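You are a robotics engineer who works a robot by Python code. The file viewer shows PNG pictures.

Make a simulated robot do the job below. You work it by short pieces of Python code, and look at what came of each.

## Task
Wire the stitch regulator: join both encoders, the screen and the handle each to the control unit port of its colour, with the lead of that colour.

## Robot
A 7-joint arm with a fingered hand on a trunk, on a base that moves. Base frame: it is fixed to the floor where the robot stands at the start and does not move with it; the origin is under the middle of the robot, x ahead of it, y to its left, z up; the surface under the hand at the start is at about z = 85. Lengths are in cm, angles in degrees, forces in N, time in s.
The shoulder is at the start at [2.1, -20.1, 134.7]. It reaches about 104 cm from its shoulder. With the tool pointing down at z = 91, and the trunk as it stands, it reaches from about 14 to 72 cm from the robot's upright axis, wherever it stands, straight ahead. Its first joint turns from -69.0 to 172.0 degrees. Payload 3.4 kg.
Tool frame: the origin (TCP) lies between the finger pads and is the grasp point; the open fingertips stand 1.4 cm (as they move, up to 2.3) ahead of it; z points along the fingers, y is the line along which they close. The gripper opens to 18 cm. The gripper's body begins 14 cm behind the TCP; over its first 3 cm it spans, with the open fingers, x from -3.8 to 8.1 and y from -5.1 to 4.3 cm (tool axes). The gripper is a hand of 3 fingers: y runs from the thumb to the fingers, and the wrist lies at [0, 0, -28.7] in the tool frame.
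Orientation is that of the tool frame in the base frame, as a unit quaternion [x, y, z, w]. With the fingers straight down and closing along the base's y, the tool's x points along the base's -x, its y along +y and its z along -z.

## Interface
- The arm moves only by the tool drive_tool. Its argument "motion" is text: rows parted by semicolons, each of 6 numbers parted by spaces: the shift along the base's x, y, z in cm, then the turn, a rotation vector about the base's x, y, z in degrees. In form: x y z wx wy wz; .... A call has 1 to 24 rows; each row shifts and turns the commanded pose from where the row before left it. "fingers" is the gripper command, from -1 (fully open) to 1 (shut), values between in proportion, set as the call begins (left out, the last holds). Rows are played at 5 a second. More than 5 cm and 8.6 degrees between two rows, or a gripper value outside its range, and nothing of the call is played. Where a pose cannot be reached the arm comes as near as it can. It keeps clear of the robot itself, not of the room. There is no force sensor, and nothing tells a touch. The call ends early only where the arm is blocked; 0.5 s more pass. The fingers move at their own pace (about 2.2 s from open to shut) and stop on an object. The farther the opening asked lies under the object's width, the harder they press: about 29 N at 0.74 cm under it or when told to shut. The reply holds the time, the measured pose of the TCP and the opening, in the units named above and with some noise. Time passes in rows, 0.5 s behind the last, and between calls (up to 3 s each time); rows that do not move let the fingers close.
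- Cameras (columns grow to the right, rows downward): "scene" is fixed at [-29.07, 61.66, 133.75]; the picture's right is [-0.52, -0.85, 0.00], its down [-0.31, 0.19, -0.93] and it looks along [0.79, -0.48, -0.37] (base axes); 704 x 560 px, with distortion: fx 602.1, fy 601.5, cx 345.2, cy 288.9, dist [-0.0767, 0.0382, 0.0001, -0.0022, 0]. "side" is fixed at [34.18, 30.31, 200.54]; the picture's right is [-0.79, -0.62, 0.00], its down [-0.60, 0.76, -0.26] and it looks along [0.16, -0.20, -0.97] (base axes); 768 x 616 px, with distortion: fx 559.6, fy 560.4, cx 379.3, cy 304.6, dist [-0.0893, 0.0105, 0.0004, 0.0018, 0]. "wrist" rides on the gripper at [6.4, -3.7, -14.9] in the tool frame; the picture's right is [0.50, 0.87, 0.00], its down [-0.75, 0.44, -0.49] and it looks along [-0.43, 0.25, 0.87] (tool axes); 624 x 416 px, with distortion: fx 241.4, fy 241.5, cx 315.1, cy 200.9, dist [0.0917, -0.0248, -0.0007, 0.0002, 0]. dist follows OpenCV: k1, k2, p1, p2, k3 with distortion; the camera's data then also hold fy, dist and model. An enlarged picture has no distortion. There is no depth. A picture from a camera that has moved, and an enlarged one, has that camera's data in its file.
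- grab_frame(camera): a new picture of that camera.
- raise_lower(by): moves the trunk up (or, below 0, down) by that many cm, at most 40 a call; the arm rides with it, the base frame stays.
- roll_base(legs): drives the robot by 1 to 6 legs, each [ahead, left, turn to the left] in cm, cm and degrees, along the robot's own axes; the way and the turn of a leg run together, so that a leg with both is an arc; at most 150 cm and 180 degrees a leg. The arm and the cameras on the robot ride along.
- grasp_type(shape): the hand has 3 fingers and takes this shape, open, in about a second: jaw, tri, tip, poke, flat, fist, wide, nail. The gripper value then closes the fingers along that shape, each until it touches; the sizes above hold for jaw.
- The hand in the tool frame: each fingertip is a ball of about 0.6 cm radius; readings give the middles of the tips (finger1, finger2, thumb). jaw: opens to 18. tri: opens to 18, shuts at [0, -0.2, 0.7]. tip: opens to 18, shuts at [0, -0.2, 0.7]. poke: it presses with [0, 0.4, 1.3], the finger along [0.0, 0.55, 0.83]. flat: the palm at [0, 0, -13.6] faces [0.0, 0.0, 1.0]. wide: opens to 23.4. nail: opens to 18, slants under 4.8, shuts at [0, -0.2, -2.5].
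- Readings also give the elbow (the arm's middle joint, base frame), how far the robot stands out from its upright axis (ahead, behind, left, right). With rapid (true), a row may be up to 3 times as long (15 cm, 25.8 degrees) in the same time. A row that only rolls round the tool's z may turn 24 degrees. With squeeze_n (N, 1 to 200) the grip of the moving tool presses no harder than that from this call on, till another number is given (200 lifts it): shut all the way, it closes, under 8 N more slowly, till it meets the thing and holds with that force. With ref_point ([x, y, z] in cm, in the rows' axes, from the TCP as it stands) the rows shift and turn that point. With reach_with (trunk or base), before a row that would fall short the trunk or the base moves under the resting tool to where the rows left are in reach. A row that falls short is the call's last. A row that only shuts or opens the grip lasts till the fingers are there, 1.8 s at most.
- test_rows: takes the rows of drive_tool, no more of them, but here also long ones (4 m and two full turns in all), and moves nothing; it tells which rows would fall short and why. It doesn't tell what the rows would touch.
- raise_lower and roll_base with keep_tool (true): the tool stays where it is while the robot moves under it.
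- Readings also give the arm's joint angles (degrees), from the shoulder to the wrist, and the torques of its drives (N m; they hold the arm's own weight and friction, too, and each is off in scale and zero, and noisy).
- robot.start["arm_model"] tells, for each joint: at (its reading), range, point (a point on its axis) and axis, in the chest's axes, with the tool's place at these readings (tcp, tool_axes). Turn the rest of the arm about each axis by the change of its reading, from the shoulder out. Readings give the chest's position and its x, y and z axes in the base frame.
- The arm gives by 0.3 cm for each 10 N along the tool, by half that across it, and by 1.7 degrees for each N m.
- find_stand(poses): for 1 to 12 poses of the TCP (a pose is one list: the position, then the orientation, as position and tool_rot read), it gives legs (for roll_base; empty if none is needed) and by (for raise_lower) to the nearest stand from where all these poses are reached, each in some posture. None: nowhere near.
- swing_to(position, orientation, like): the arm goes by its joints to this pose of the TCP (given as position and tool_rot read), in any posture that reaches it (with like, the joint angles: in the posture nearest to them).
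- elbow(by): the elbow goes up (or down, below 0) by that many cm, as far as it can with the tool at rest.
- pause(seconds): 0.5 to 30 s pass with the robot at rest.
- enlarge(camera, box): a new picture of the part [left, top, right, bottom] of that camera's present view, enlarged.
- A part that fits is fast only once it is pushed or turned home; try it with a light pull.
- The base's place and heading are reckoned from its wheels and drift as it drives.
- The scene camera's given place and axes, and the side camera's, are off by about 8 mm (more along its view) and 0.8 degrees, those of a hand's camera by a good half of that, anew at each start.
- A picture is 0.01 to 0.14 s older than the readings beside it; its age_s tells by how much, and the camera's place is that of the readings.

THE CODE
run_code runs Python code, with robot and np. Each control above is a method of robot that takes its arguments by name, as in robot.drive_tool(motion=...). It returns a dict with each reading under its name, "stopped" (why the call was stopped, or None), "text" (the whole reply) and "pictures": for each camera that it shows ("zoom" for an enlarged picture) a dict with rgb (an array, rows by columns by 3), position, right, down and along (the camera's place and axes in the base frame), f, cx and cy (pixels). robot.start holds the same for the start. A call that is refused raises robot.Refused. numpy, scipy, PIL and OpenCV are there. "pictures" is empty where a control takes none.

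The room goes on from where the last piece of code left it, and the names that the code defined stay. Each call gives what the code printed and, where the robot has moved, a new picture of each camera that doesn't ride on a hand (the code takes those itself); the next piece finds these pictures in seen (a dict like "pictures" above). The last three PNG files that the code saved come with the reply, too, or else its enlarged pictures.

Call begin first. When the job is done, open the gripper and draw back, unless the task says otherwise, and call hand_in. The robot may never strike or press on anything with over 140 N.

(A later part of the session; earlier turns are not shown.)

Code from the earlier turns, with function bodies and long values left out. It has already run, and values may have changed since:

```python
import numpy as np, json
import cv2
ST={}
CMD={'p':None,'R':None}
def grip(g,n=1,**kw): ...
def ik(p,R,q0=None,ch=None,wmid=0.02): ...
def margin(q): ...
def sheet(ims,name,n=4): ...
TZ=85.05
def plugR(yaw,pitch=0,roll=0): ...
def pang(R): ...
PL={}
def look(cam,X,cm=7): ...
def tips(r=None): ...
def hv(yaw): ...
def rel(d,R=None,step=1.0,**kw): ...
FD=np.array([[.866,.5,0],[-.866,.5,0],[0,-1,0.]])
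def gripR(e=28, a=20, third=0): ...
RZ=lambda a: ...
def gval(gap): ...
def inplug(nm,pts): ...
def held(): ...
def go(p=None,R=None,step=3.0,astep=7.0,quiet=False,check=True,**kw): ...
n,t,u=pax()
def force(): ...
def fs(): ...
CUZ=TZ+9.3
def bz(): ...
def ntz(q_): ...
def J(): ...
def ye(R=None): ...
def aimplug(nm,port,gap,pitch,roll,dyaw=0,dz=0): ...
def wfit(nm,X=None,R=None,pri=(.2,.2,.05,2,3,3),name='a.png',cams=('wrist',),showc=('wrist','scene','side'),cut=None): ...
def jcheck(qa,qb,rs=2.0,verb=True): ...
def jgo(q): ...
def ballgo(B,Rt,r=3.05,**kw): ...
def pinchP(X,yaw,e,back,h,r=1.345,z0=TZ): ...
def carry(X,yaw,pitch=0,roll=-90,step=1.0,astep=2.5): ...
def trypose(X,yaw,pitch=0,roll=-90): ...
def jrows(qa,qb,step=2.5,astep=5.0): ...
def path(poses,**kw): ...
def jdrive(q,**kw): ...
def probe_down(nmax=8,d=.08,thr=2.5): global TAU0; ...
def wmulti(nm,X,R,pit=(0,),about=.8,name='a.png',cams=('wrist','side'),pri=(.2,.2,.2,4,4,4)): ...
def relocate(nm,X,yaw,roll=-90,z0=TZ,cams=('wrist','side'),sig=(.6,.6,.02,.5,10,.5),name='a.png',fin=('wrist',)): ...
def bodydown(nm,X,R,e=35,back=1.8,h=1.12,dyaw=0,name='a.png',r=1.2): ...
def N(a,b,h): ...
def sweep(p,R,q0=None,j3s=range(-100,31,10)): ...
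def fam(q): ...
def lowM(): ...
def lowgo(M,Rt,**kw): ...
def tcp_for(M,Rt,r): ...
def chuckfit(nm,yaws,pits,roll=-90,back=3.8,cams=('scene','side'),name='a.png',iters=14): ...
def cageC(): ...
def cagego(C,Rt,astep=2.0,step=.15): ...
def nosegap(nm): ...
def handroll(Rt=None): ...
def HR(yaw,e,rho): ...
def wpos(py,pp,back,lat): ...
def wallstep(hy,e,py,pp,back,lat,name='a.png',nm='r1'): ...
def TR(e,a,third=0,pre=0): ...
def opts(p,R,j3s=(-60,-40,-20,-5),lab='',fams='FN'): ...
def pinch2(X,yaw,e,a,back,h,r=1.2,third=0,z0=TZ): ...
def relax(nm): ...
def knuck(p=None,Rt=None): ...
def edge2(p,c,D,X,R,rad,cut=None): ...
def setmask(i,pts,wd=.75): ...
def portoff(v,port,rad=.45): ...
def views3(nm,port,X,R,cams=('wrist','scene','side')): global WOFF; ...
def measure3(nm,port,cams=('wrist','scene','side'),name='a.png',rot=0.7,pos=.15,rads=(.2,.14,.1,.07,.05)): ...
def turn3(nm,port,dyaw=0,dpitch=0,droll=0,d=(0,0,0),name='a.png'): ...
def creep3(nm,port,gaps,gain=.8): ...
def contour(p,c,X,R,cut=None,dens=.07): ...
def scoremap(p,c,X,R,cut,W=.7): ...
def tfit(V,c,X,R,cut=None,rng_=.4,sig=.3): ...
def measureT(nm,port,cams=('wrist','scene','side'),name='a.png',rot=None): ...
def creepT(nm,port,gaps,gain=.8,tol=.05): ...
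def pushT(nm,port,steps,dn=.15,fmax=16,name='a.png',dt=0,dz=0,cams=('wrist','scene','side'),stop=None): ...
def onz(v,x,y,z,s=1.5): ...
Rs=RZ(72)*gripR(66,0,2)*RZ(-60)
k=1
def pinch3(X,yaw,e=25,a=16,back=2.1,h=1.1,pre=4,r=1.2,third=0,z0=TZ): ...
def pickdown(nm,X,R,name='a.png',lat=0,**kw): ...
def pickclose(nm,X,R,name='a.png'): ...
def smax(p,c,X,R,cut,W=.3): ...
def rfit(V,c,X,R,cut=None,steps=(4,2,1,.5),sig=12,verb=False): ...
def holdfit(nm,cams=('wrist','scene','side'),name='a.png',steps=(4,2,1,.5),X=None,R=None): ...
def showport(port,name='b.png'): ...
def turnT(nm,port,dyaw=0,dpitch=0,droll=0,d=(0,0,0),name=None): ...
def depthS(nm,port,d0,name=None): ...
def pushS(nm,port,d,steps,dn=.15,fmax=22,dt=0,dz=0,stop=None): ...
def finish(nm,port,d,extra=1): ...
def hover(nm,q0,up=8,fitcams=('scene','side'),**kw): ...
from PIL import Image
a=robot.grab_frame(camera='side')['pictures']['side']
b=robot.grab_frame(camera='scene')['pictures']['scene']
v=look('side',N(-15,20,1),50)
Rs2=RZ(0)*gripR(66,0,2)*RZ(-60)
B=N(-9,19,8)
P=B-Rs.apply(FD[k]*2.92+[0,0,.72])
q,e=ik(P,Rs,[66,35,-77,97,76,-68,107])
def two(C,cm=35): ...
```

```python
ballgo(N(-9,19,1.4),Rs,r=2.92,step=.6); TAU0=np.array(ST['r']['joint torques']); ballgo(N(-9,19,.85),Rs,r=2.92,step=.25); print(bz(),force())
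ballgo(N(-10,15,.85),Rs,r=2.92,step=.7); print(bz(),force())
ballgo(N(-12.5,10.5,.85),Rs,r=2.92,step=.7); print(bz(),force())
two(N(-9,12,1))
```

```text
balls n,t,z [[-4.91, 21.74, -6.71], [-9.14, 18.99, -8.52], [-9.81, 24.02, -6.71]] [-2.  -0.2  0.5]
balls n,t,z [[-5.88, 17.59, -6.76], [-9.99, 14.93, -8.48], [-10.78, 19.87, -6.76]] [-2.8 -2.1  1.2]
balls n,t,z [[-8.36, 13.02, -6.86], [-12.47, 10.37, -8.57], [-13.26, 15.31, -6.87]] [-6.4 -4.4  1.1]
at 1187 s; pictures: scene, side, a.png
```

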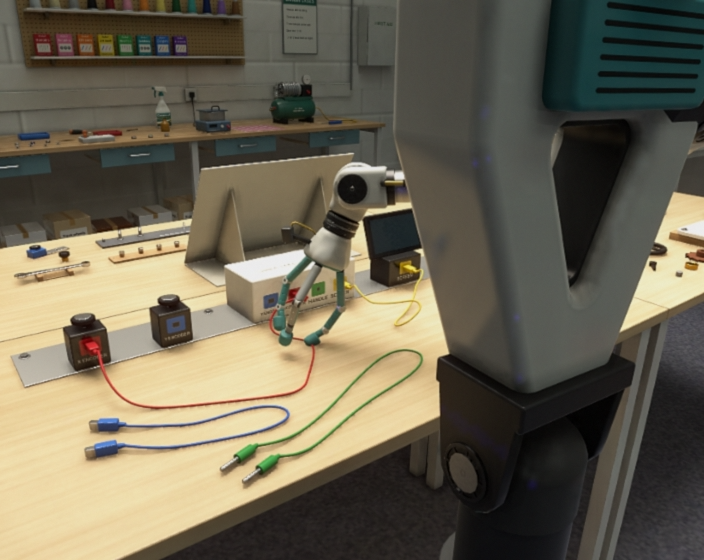

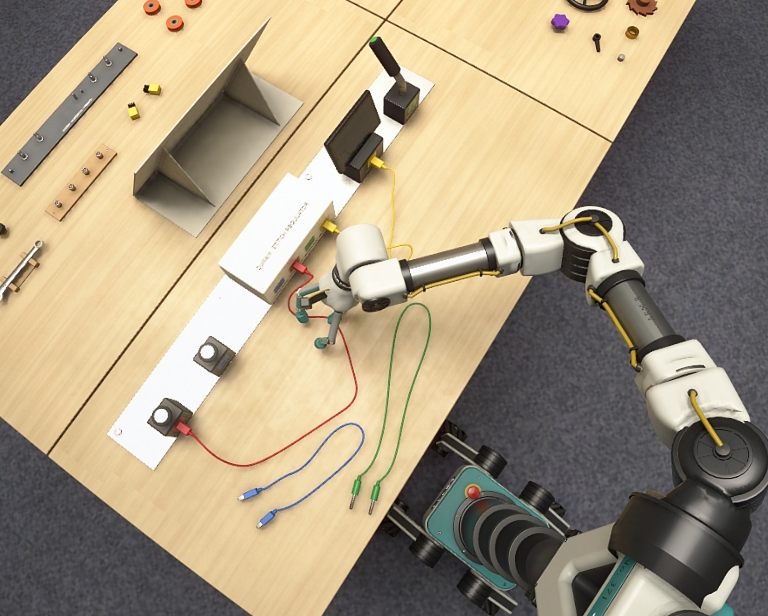

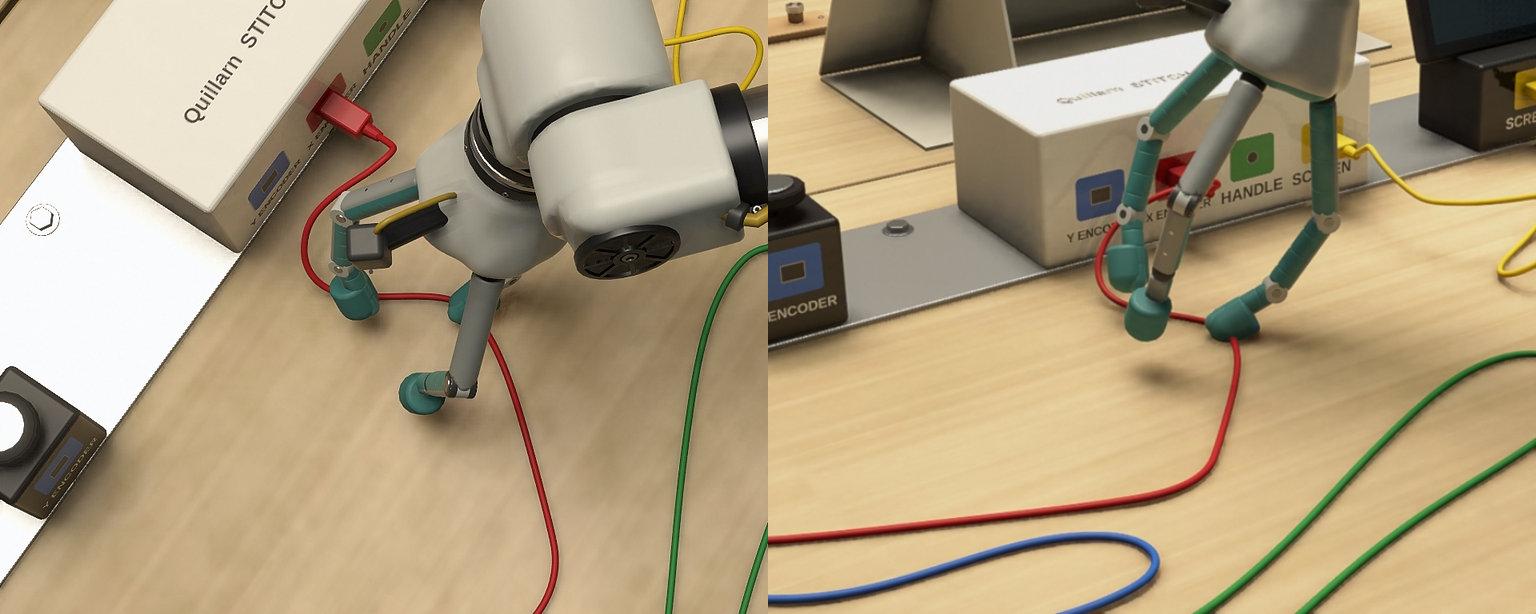

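```python
ballgo(N(-15.5,9,.92),Rs,r=2.92,step=.7); print(bz(),force())
ballgo(N(-18.5,7.5,.92),Rs,r=2.92,step=.7); print(bz(),force())
two(N(-9,10,1))
```

```text
balls n,t,z [[-11.55, 11.44, -6.59], [-15.85, 8.64, -8.42], [-16.45, 13.72, -6.6]] [-6.1 -5.1  1.6]
balls n,t,z [[-14.46, 10.14, -6.51], [-18.61, 7.4, -8.35], [-19.36, 12.43, -6.52]] [-8.  -5.8  1.5]
at 1190 s; pictures: scene, side, a.png
```

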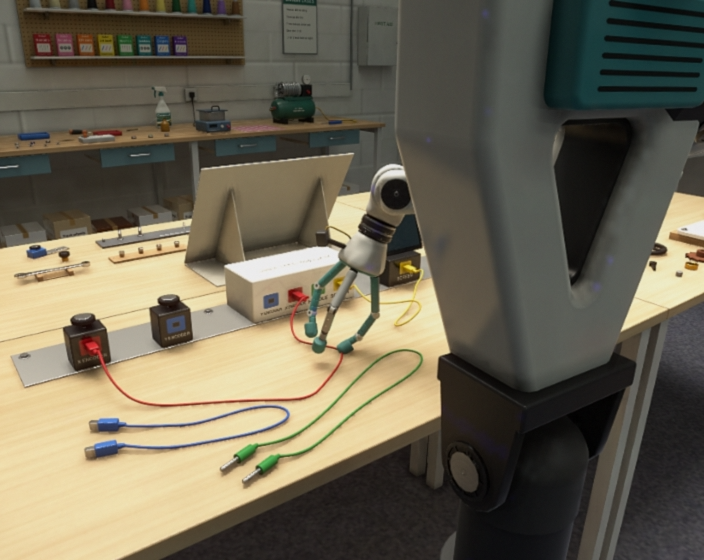

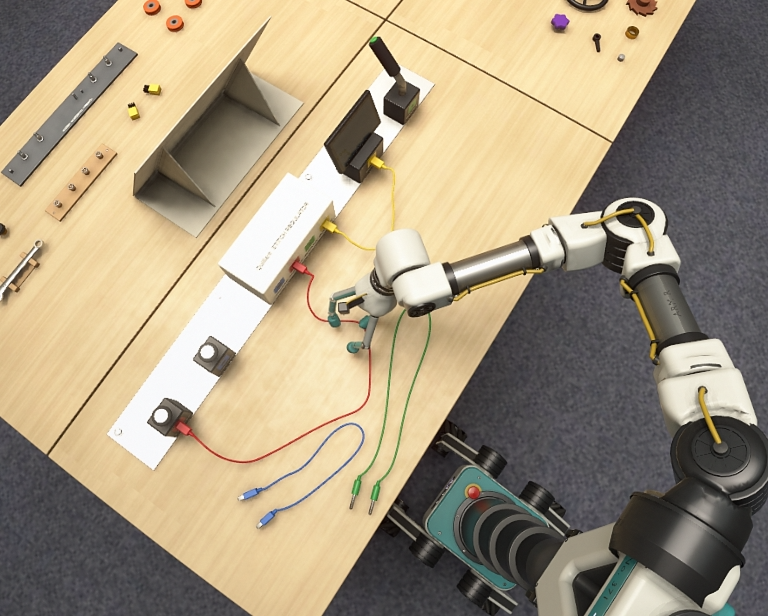

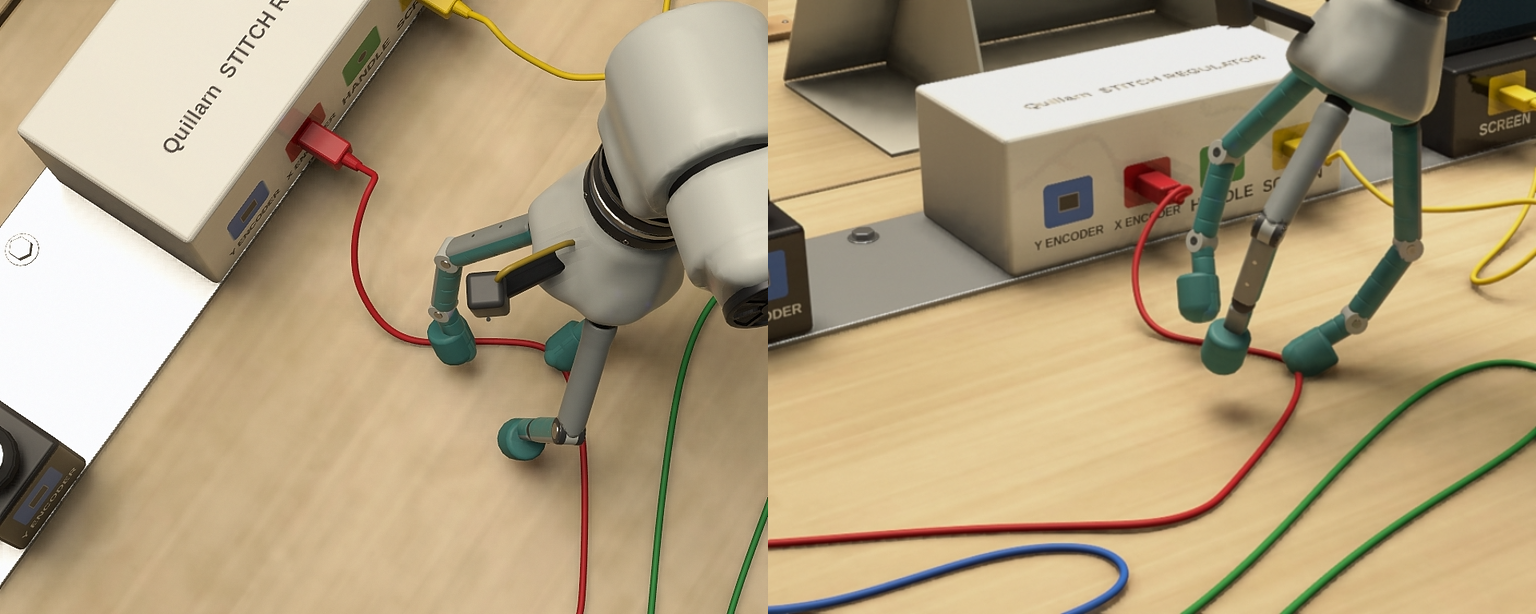

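```python
ballgo(N(-19.7,5,.92),Rs,r=2.92,step=.7); print(bz(),force())
ballgo(N(-19.4,5.5,2.0),Rs,r=2.92,step=.5); ballgo(N(-19,7,12),Rs,r=2.92,step=2.5); print(J().round())
two(N(-9,10,1))
```

```text
balls n,t,z [[-15.57, 7.62, -6.61], [-19.71, 4.87, -8.4], [-20.47, 9.91, -6.61]] [-8.4 -6.2  1.4]
[ 63.  55. -70. 116.  81. -71. 105.]
at 1194 s; pictures: scene, side, a.png
```

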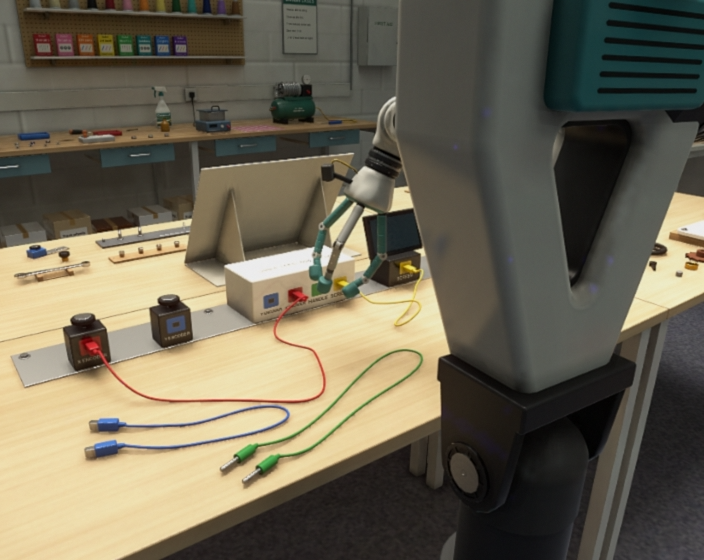

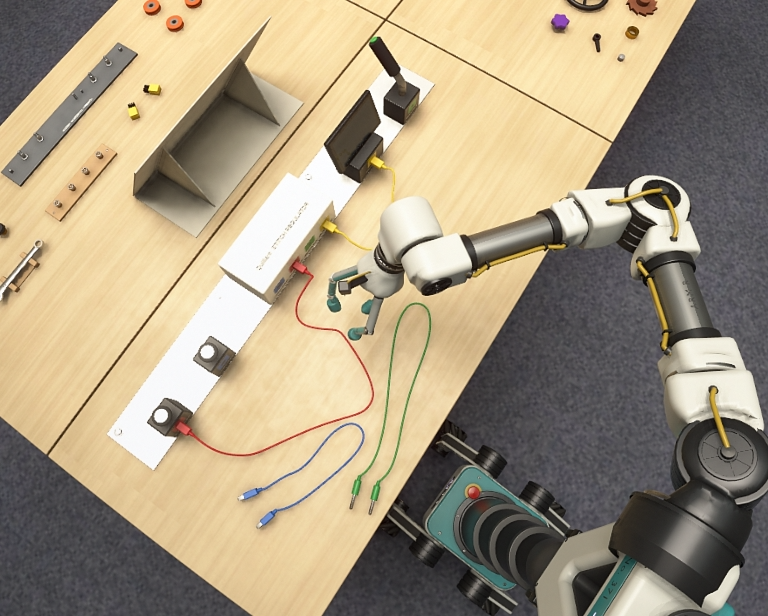

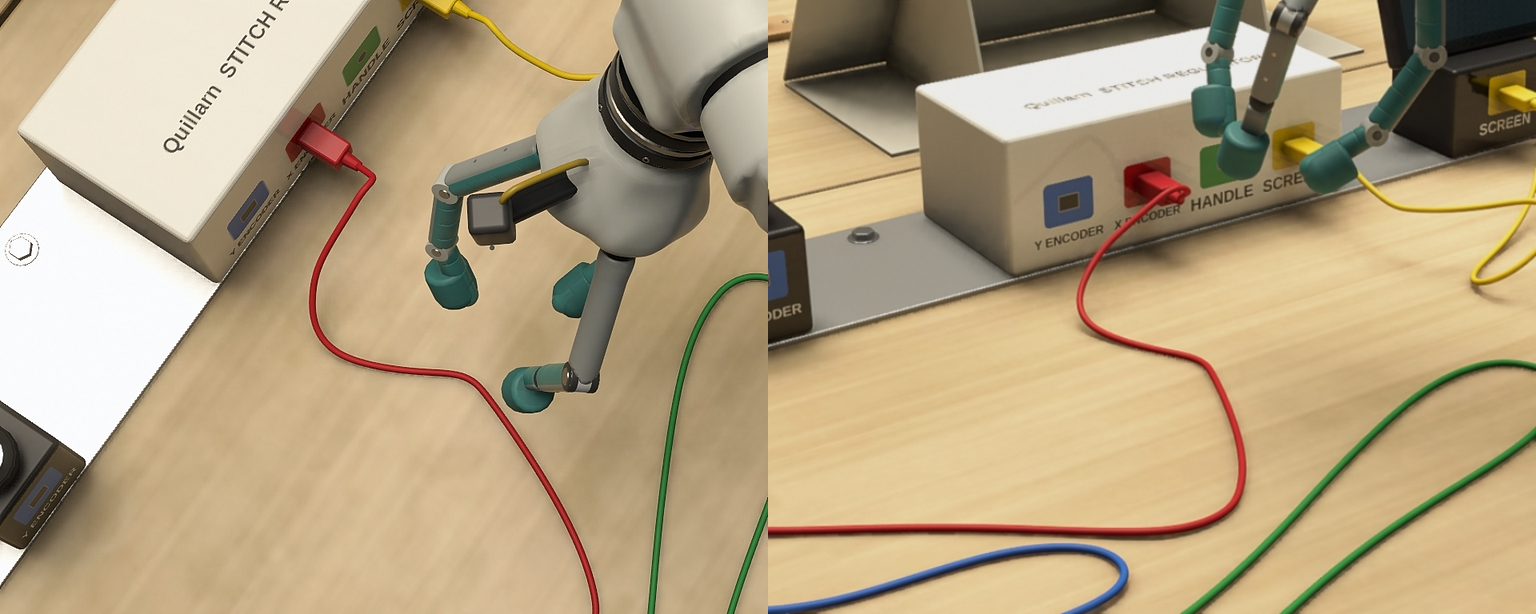

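```python
grip(gval(2.3),4,squeeze_n=10)
X,R=PL['b1']; P,Rt=pinch3(X,pang(R)[0],back=2.0); q,e=ik(P+u*8,Rt,[9,9,-60,98,-13,-32,91]); print(q.round(),e); jcheck(J(),q)
opts(P,Rt,j3s=(-75,-60,-45))
```

```text
gap 2.34 tips [[1.67, 0.91, 0.77], [-1.46, 0.91, 0.7], [-0.01, -1.82, 0.71]] pos [np.float64(53.46730188292567), np.float64(13.684973731497914), np.float64(98.86218419034485)]
[ 16.  12. -64. 109. -10. -45.  95.] 0.00019159244333523883
to [48. 52. 95.] [46.4 25. ] dev 8.0 sink 4.7 hand clear 3.1 arm clear 14.1 nmax 58.3
-- 
   [ 36  20 -75 101 178  37 -68] m-14 c8.2 [ 23.  -2. 105.]
   [ 21  16 -75  96 -23 -33 118] m39 c4.1 [ 14.   0. 100.]
   [  24   17  -60   99 -174   34  -90] m-10 c8.5 [ 17.  -1. 101.]
   [  9   9 -60  98 -13 -32  91] m32 c6.5 [ 7.  5. 97.]
   [  12   11  -45   97 -163   32 -117] m1 c9.5 [10.  3. 98.]
   [ -2  -3 -45 100  -1 -35  60] m20 c9.4 [ 1. 12. 96.]
at 1195 s; pictures: scene, side
```

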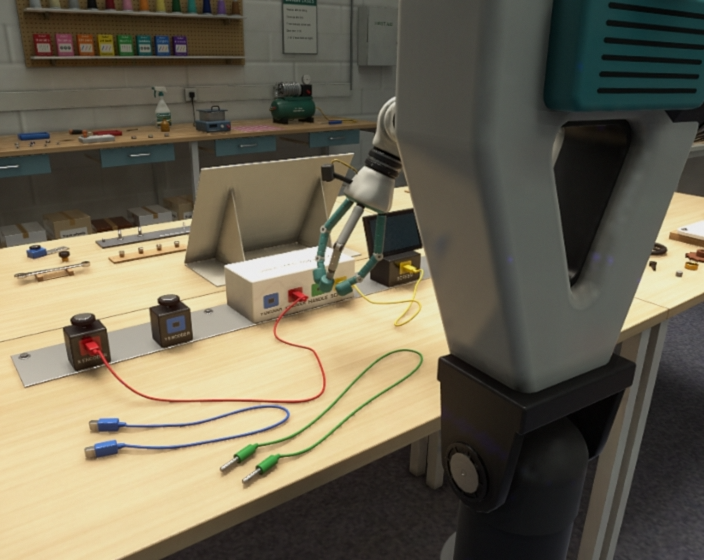

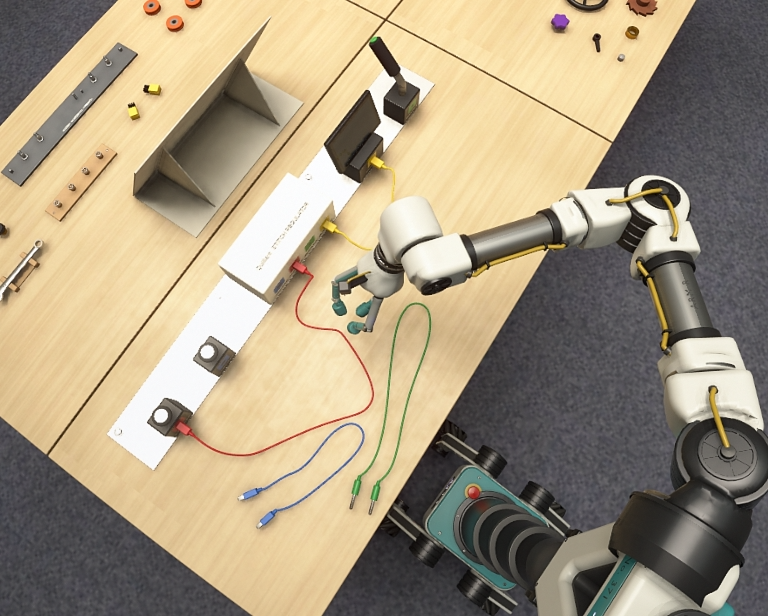

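```python
rel(u*7,step=3)
X,R=hover('b1',[9,9,-60,98,-13,-32,91],up=9,back=2.0)
```

```text
[ 17.  12. -65. 110.  -9. -46.  95.] 0.0
to [48. 52. 96.] [46.4 25. ] dev 9.0 sink 2.9 hand clear 5.9 arm clear 15.1 nmax 59.4
swing [np.float64(48.49730188292567), np.float64(51.55497373149792), np.float64(96.01218419034484)] [20.6, 13.8, -69.1, 109.7, -10.4, -46.6, 102.2] None
[ 15.  13. -67.  99. -17. -35. 104.] c 7.0
front [-18.27  49.14   0.75] ypr [ 62.3   0.7 -90.9] n [78] | balls [[-1.32, -4.23, -0.33], [-2.78, -1.87, -1.33], [-1.88, -1.98, 1.62]] h [4.97 2.6  2.68]
at 1202 s; pictures: scene, side, a.png
```

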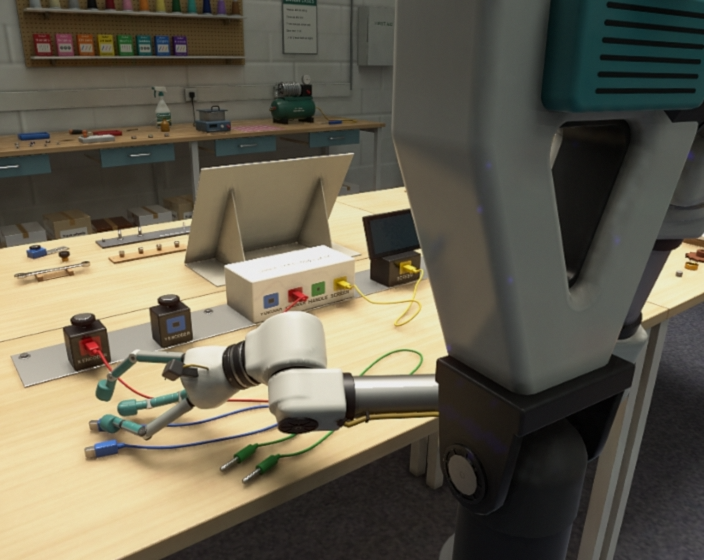

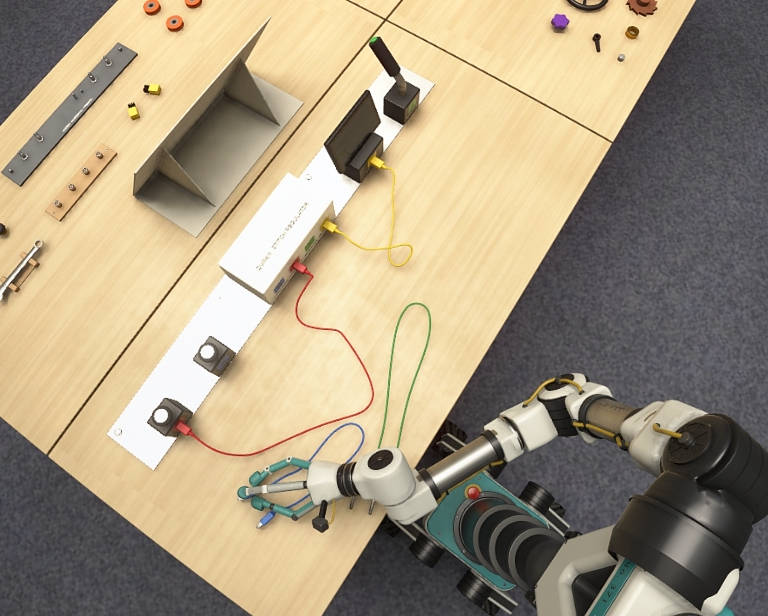

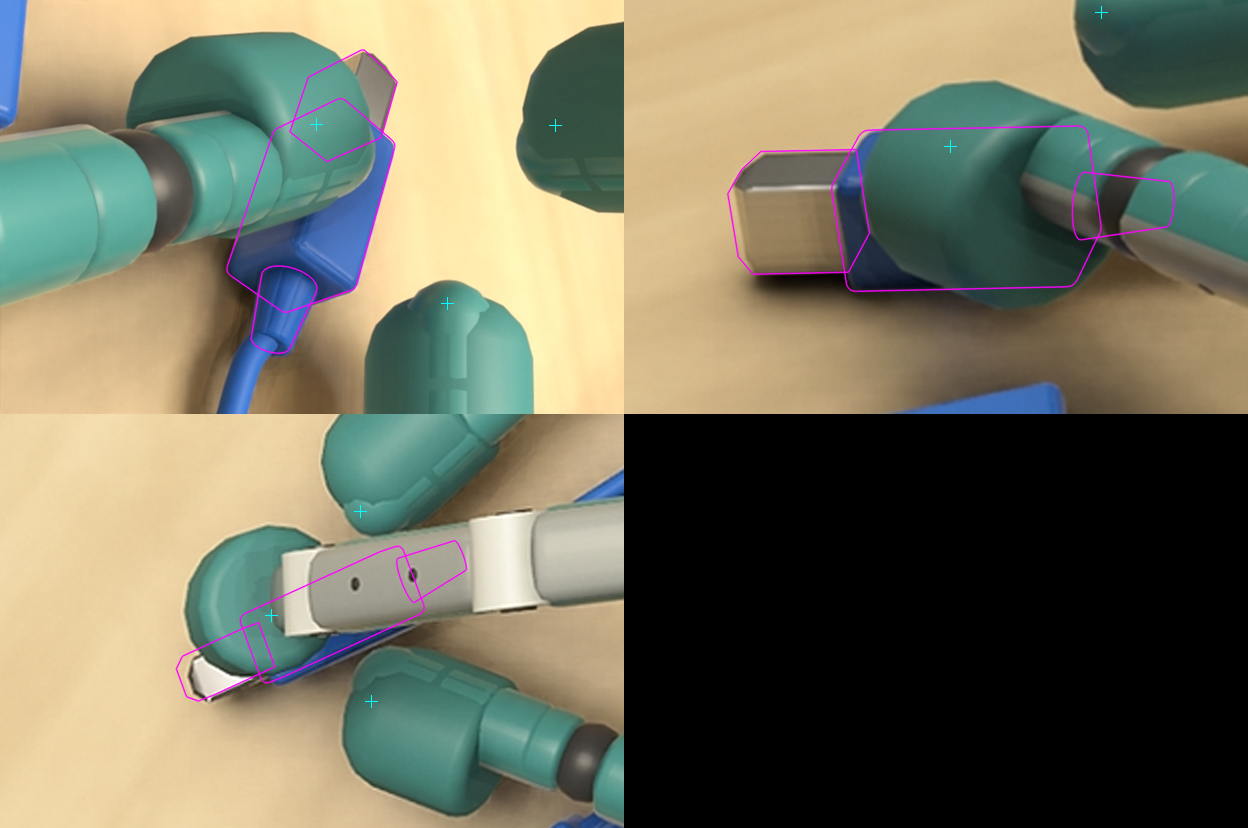

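```python
X,R=pickdown('b1',X,R,back=2.0)
```

```text
front [-18.16  49.22   0.74] ypr [ 62.7   1.1 -90.6] n [96] | balls [[-1.1, -3.38, -0.32], [-2.59, -1.03, -1.32], [-1.66, -1.13, 1.63]] h [4.1  1.73 1.81]
front [-18.16  49.19   0.67] ypr [ 63.    1.5 -89.9] n [98] | balls [[-1.02, -2.87, -0.12], [-2.52, -0.54, -1.14], [-1.57, -0.6, 1.81]] h [3.51 1.14 1.23]
front [-18.08  49.23   0.67] ypr [ 67.3   1.8 -89.8] n [97] | balls [[-1.19, -2.6, -0.31], [-2.77, -0.29, -1.22], [-1.61, -0.33, 1.64]] h [3.24 0.87 0.96]
r [1.7  1.72 1.82] s [-0.04 -0.06 -0.01] z [0.69 0.7  0.71] gap 2.31 [-3.4 -3.6  1. ] mid [-2.19 -0.31  0.21] [9.99 0.99 1.66]
at 1205 s; pictures: scene, side, a.png
```

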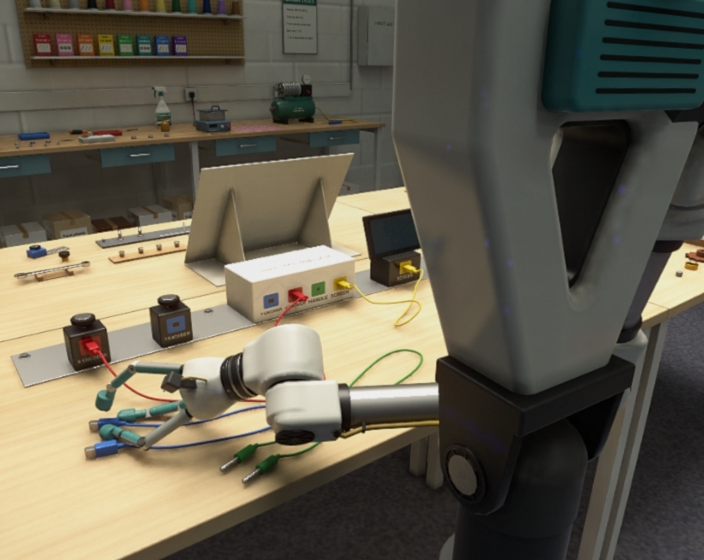

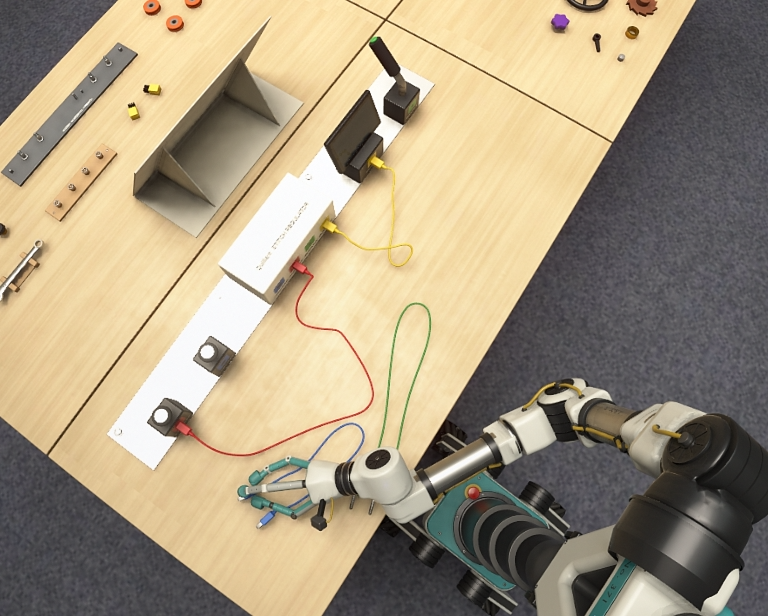

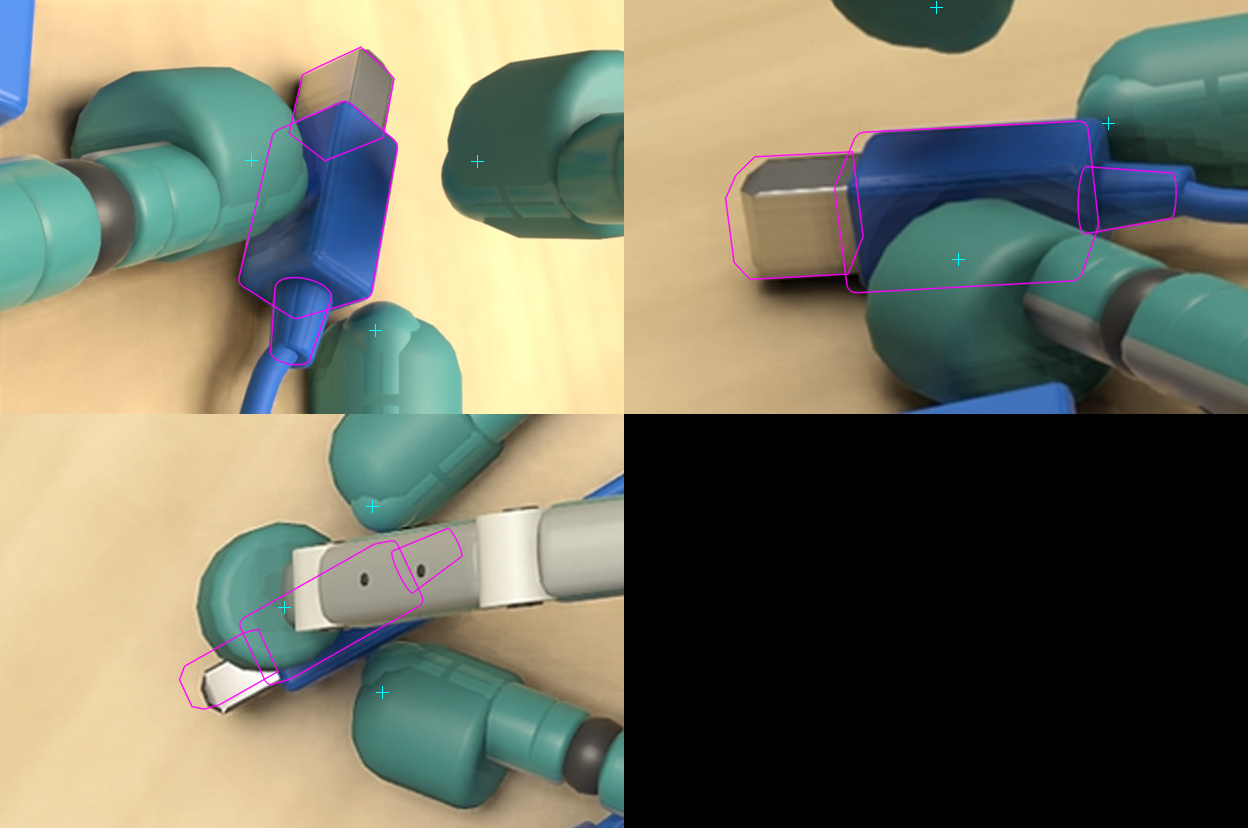

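```python
P,Rt=pinch3(X,66,back=2.0); d=hv(66)*.22-np.cross(u,hv(66))*.2-u*.1
go(CMD['p']+d,Rt,step=.1,astep=1,quiet=True)
X,R=wfit('b1',X,R,pri=(.15,.15,.05,1,2,1)); print(fs(),force(),'mid',inplug('b1',tips()[1:]).mean(0).round(2),knuck())
```

```text
front [-18.03  49.29   0.73] ypr [ 67.9   2.1 -89.2] n [96] | balls [[-1.08, -2.44, -0.34], [-2.61, -0.23, -1.33], [-1.63, -0.15, 1.56]] h [3.12 0.84 0.84]
r [1.7  1.65 1.82] s [-0.04 -0.1  -0.01] z [0.69 0.69 0.71] gap 2.23 [ 0.6 -2.6 -2.2] mid [-2.12 -0.19  0.12] [9.9  0.95 1.54]
at 1207 s; pictures: scene, side, a.png
```

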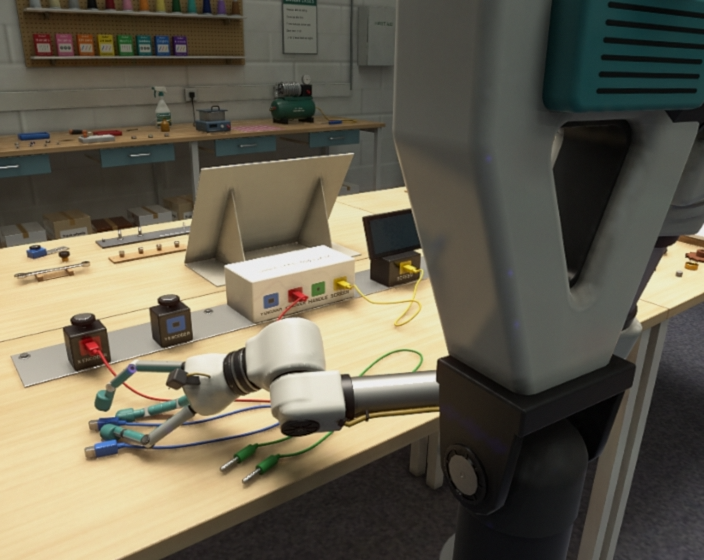

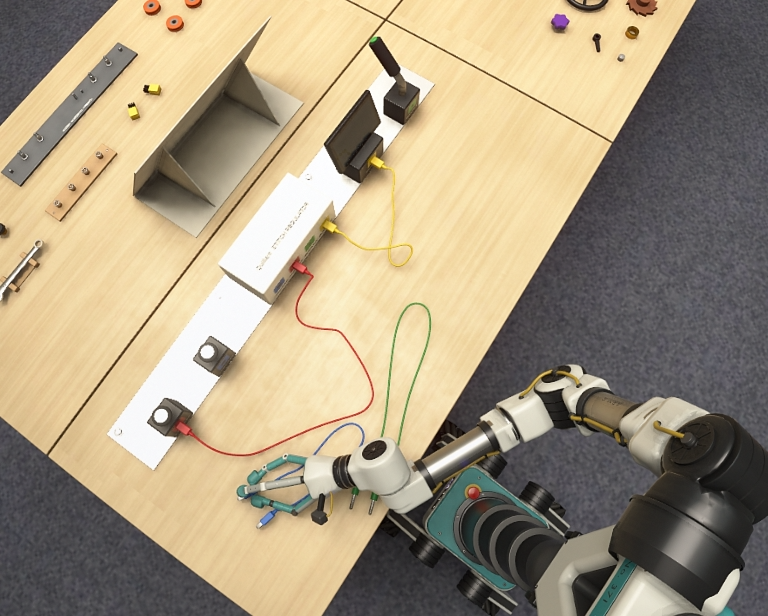

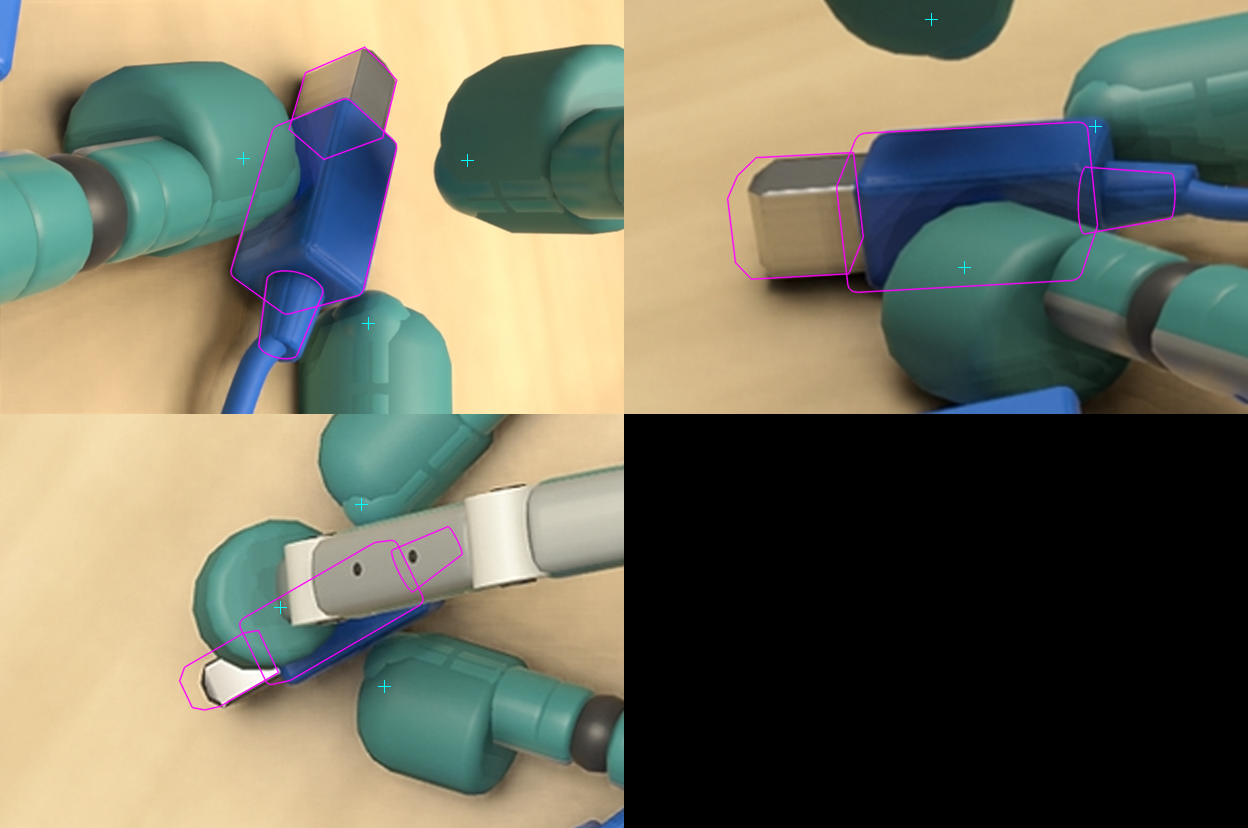

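```python
rel(hv(66)*.1-u*.05,step=.1)
X,R=pickclose('b1',X,R)
```

```text
gap 1.25 tips [[0.6, 0.35, 0.57], [-1.06, 0.79, 0.7], [0.02, -1.26, 0.67]] pos [np.float64(49.127301882925664), np.float64(51.98497373149792), np.float64(86.82218419034484)]
r [0.69 1.31 1.26] s [ 0.   -0.15  0.02] z [0.57 0.7  0.67] gap 1.25
front [-18.4   49.13   0.84] ypr [ 74.4  -0.9 -81.1] n [16, 40, 9] | balls [[-1.06, -1.34, -0.14], [-1.9, -0.25, -1.17], [-0.94, -0.01, 0.93]] h [2.16 0.93 1.  ]
gap 1.18 tips [[0.5, 0.34, 0.54], [-1.14, 0.71, 0.76], [-0.01, -1.11, 0.72]] pos [np.float64(49.127301882925664), np.float64(51.97497373149792), np.float64(86.81218419034485)]
r [0.6  1.34 1.11] s [ 0.04 -0.04 -0.01] z [0.54 0.76 0.72] gap 1.18
   0 [ 76.    3.2 -70.8] 40
   -5 [ 72.8  -5.2 -82.2] 48
front [-18.39  49.06   0.92] ypr [ 72.8  -5.2 -82.2] low 0.09 balls [[-1.14, -1.09, -0.2], [-1.76, 0.12, -1.21], [-0.91, 0.1, 0.76]] toolz [ 0.87  0.3  -0.4 ]
tool vs plug: toward W 17.2, toward T -23.4
front [-18.49  49.08   1.9 ] ypr [ 72.9  -5.4 -75.9] low 1.04 balls [[-1.25, -1.06, -0.23], [-1.87, 0.04, -1.36], [-0.98, 0.31, 0.67]] toolz [ 0.87  0.25 -0.43]
tool vs plug: toward W 14.3, toward T -25.3 r [0.6  1.34 1.22] s [ 0.04 -0.04 -0.02] z [0.54 0.76 0.73] gap 1.18 rho -116.2
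at 1212 s; pictures: scene, side, a.png
```

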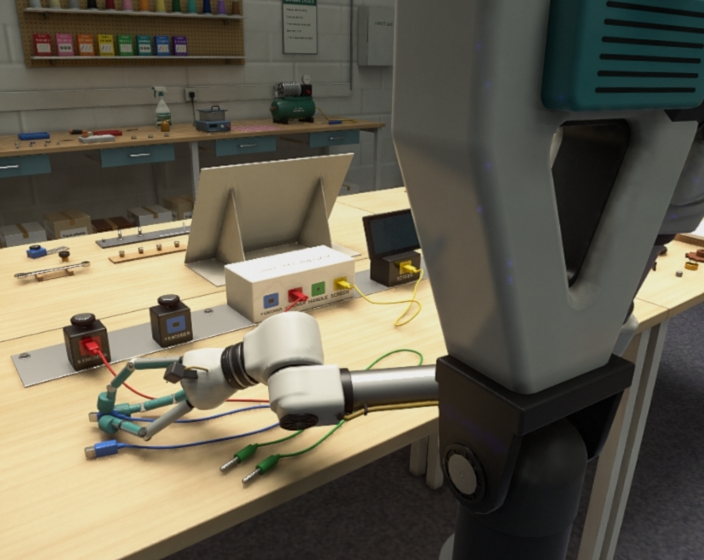

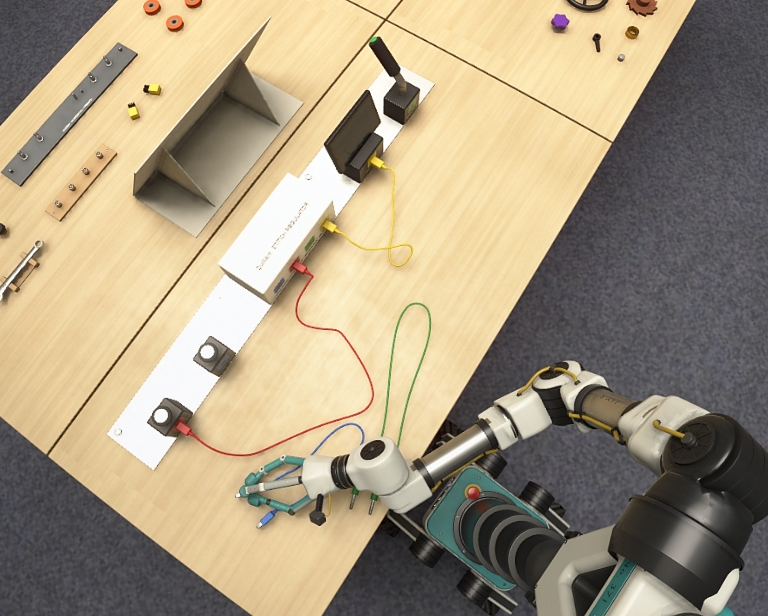

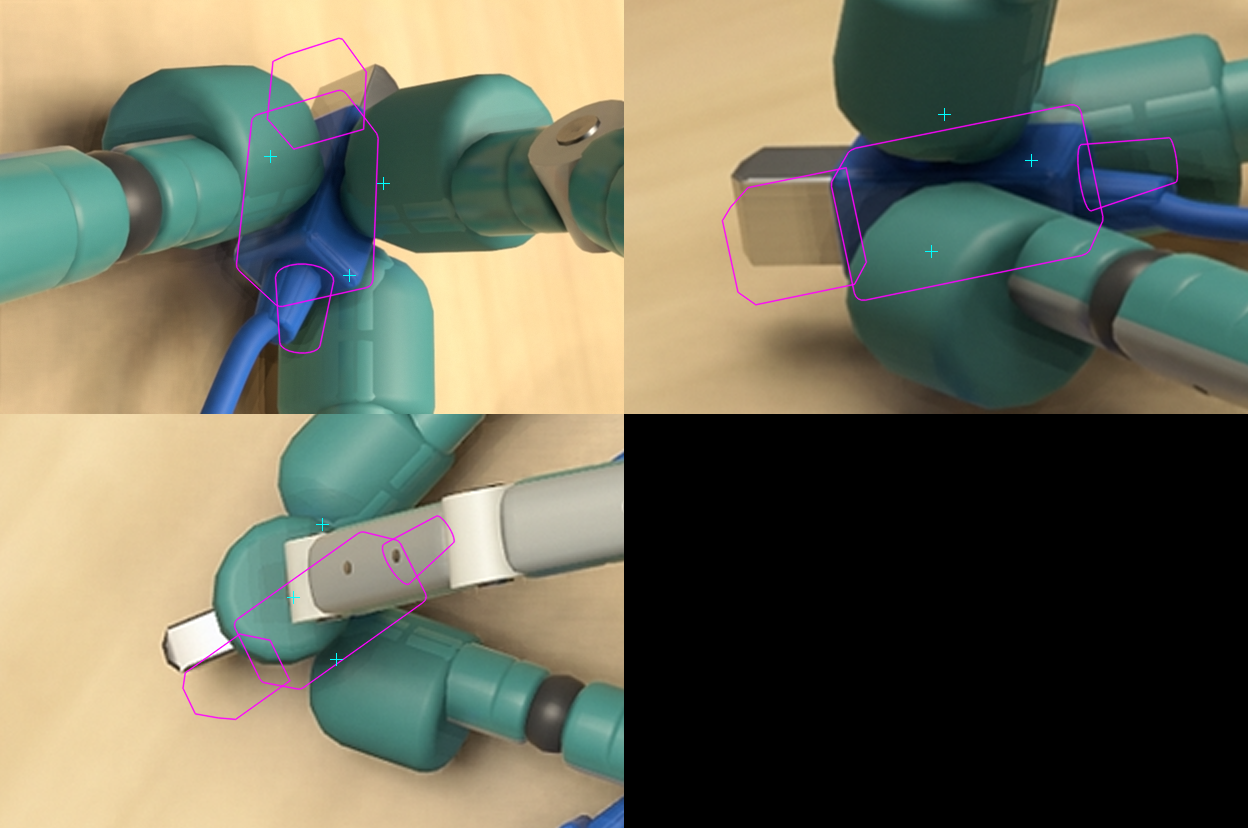

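```python
X0=N(-18.05,49.2,1.85); X,R=holdfit('b1',X=X0,R=plugR(61,2,-90))
```

```text
score 33.4 -> 48.3 [7.5 2.  2. ] 111
front [-17.95  48.89   1.85] ypr [ 59.1  -0.1 -82.5] [(69, 89), (119, 120), (61, 67)] balls [[-1.17, -1.15, -0.04], [-1.69, -0.01, -1.18], [-1.29, 0.12, 1.01]] tool vs plug: toward W 23.6, toward T -11.5
at 1212 s; pictures: a.png
```

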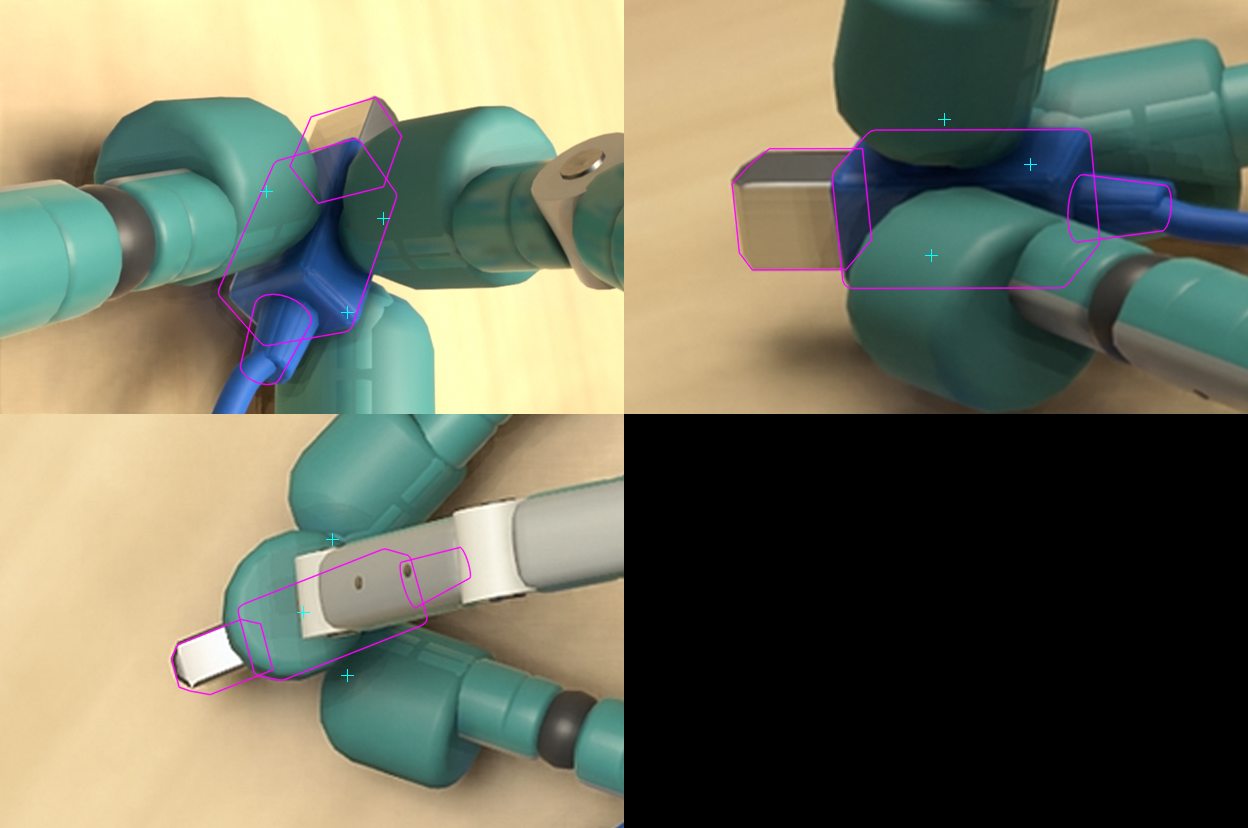

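```python
X,R=holdfit('b1',steps=(3,1.5,.7))
p_,R_=aimplug('b1','cu_blue',-1.32,-2,0); print(handroll(R_),knuck(p_,R_))
```

```text
score 56.7 -> 67.1 [-7.5  0.   0. ] 81
front [-17.88  48.86   1.8 ] ypr [ 59.1  -0.1 -90. ] [(71, 96), (117, 120), (67, 71)] balls [[-1.19, -1.19, -0.11], [-1.71, 0.09, -1.1], [-1.31, -0.06, 1.09]] tool vs plug: toward W 25.0, toward T -8.4
tool [30.4 10.2] balls [3.97 3.03 5.18] knuckles [ 4.37  0.51 10.87] cam 10.7 wrist 1.9
-21.4 [ 4.37  0.51 10.87]
at 1212 s; pictures: a.png
```

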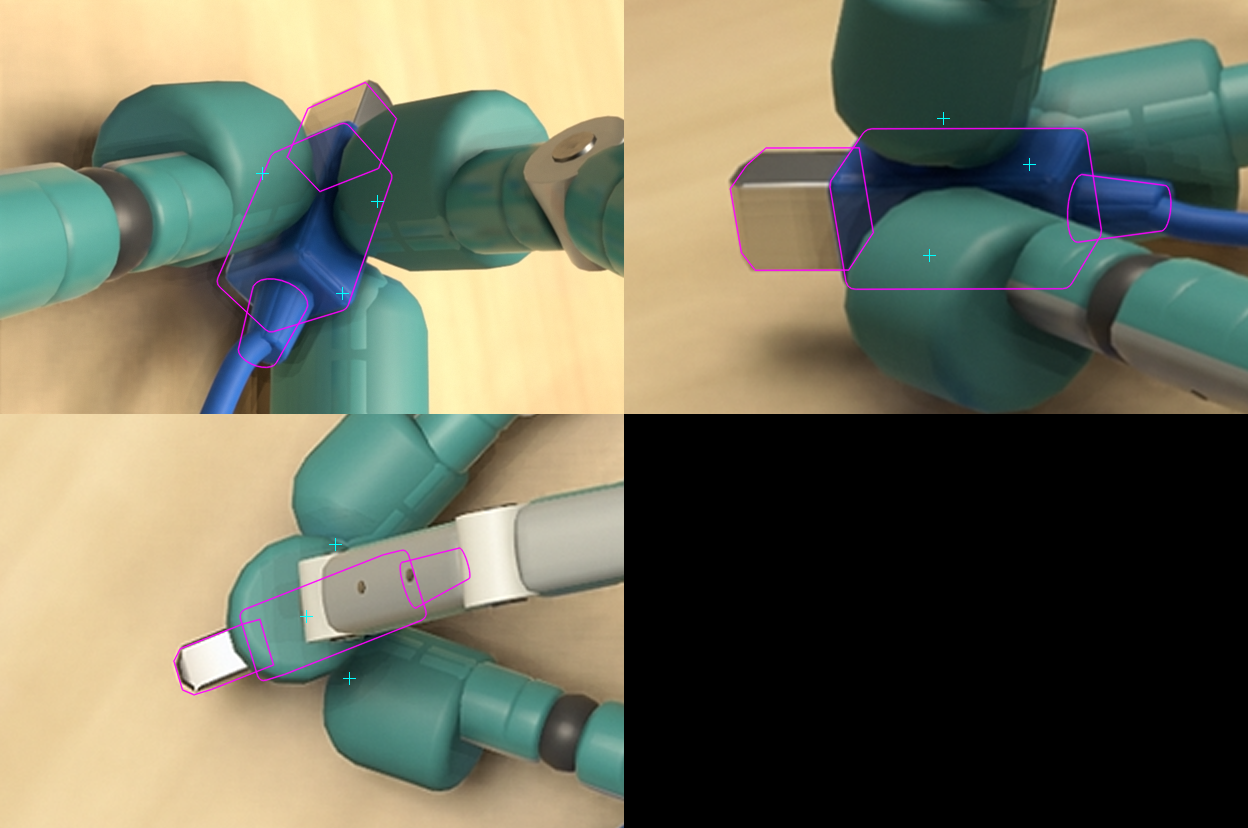

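```python
TAU0=np.array(ST['r']['joint torques']); rel(-u*.98,step=.2); print(force(),(tips()[:,2]-TZ).round(2))
grip(gval(2.1),5,squeeze_n=10); X,R=held(); X[2]=TZ+.785
X,R=wfit('b1',X,R,pri=(.2,.2,.05,1,3,1),cams=('wrist','scene','side'))
```

```text
[ 0.7  1.8 -1.7] [2.12 0.84 1.09]
gap 1.83 tips [[0.71, 0.37, 0.49], [-1.37, 0.9, 0.72], [-0.05, -1.4, 0.72]] pos [np.float64(49.13730188292567), np.float64(51.83497373149792), np.float64(86.90218419034484)]
front [-18.02  48.92   0.89] ypr [ 60.9  -1.  -90.1] n [46, 61, 18] | balls [[-1.13, -1.46, -0.19], [-1.85, 0.12, -1.47], [-1.27, -0.03, 1.11]] h [2.37 0.8  0.94]
at 1216 s; pictures: scene, side, a.png
```

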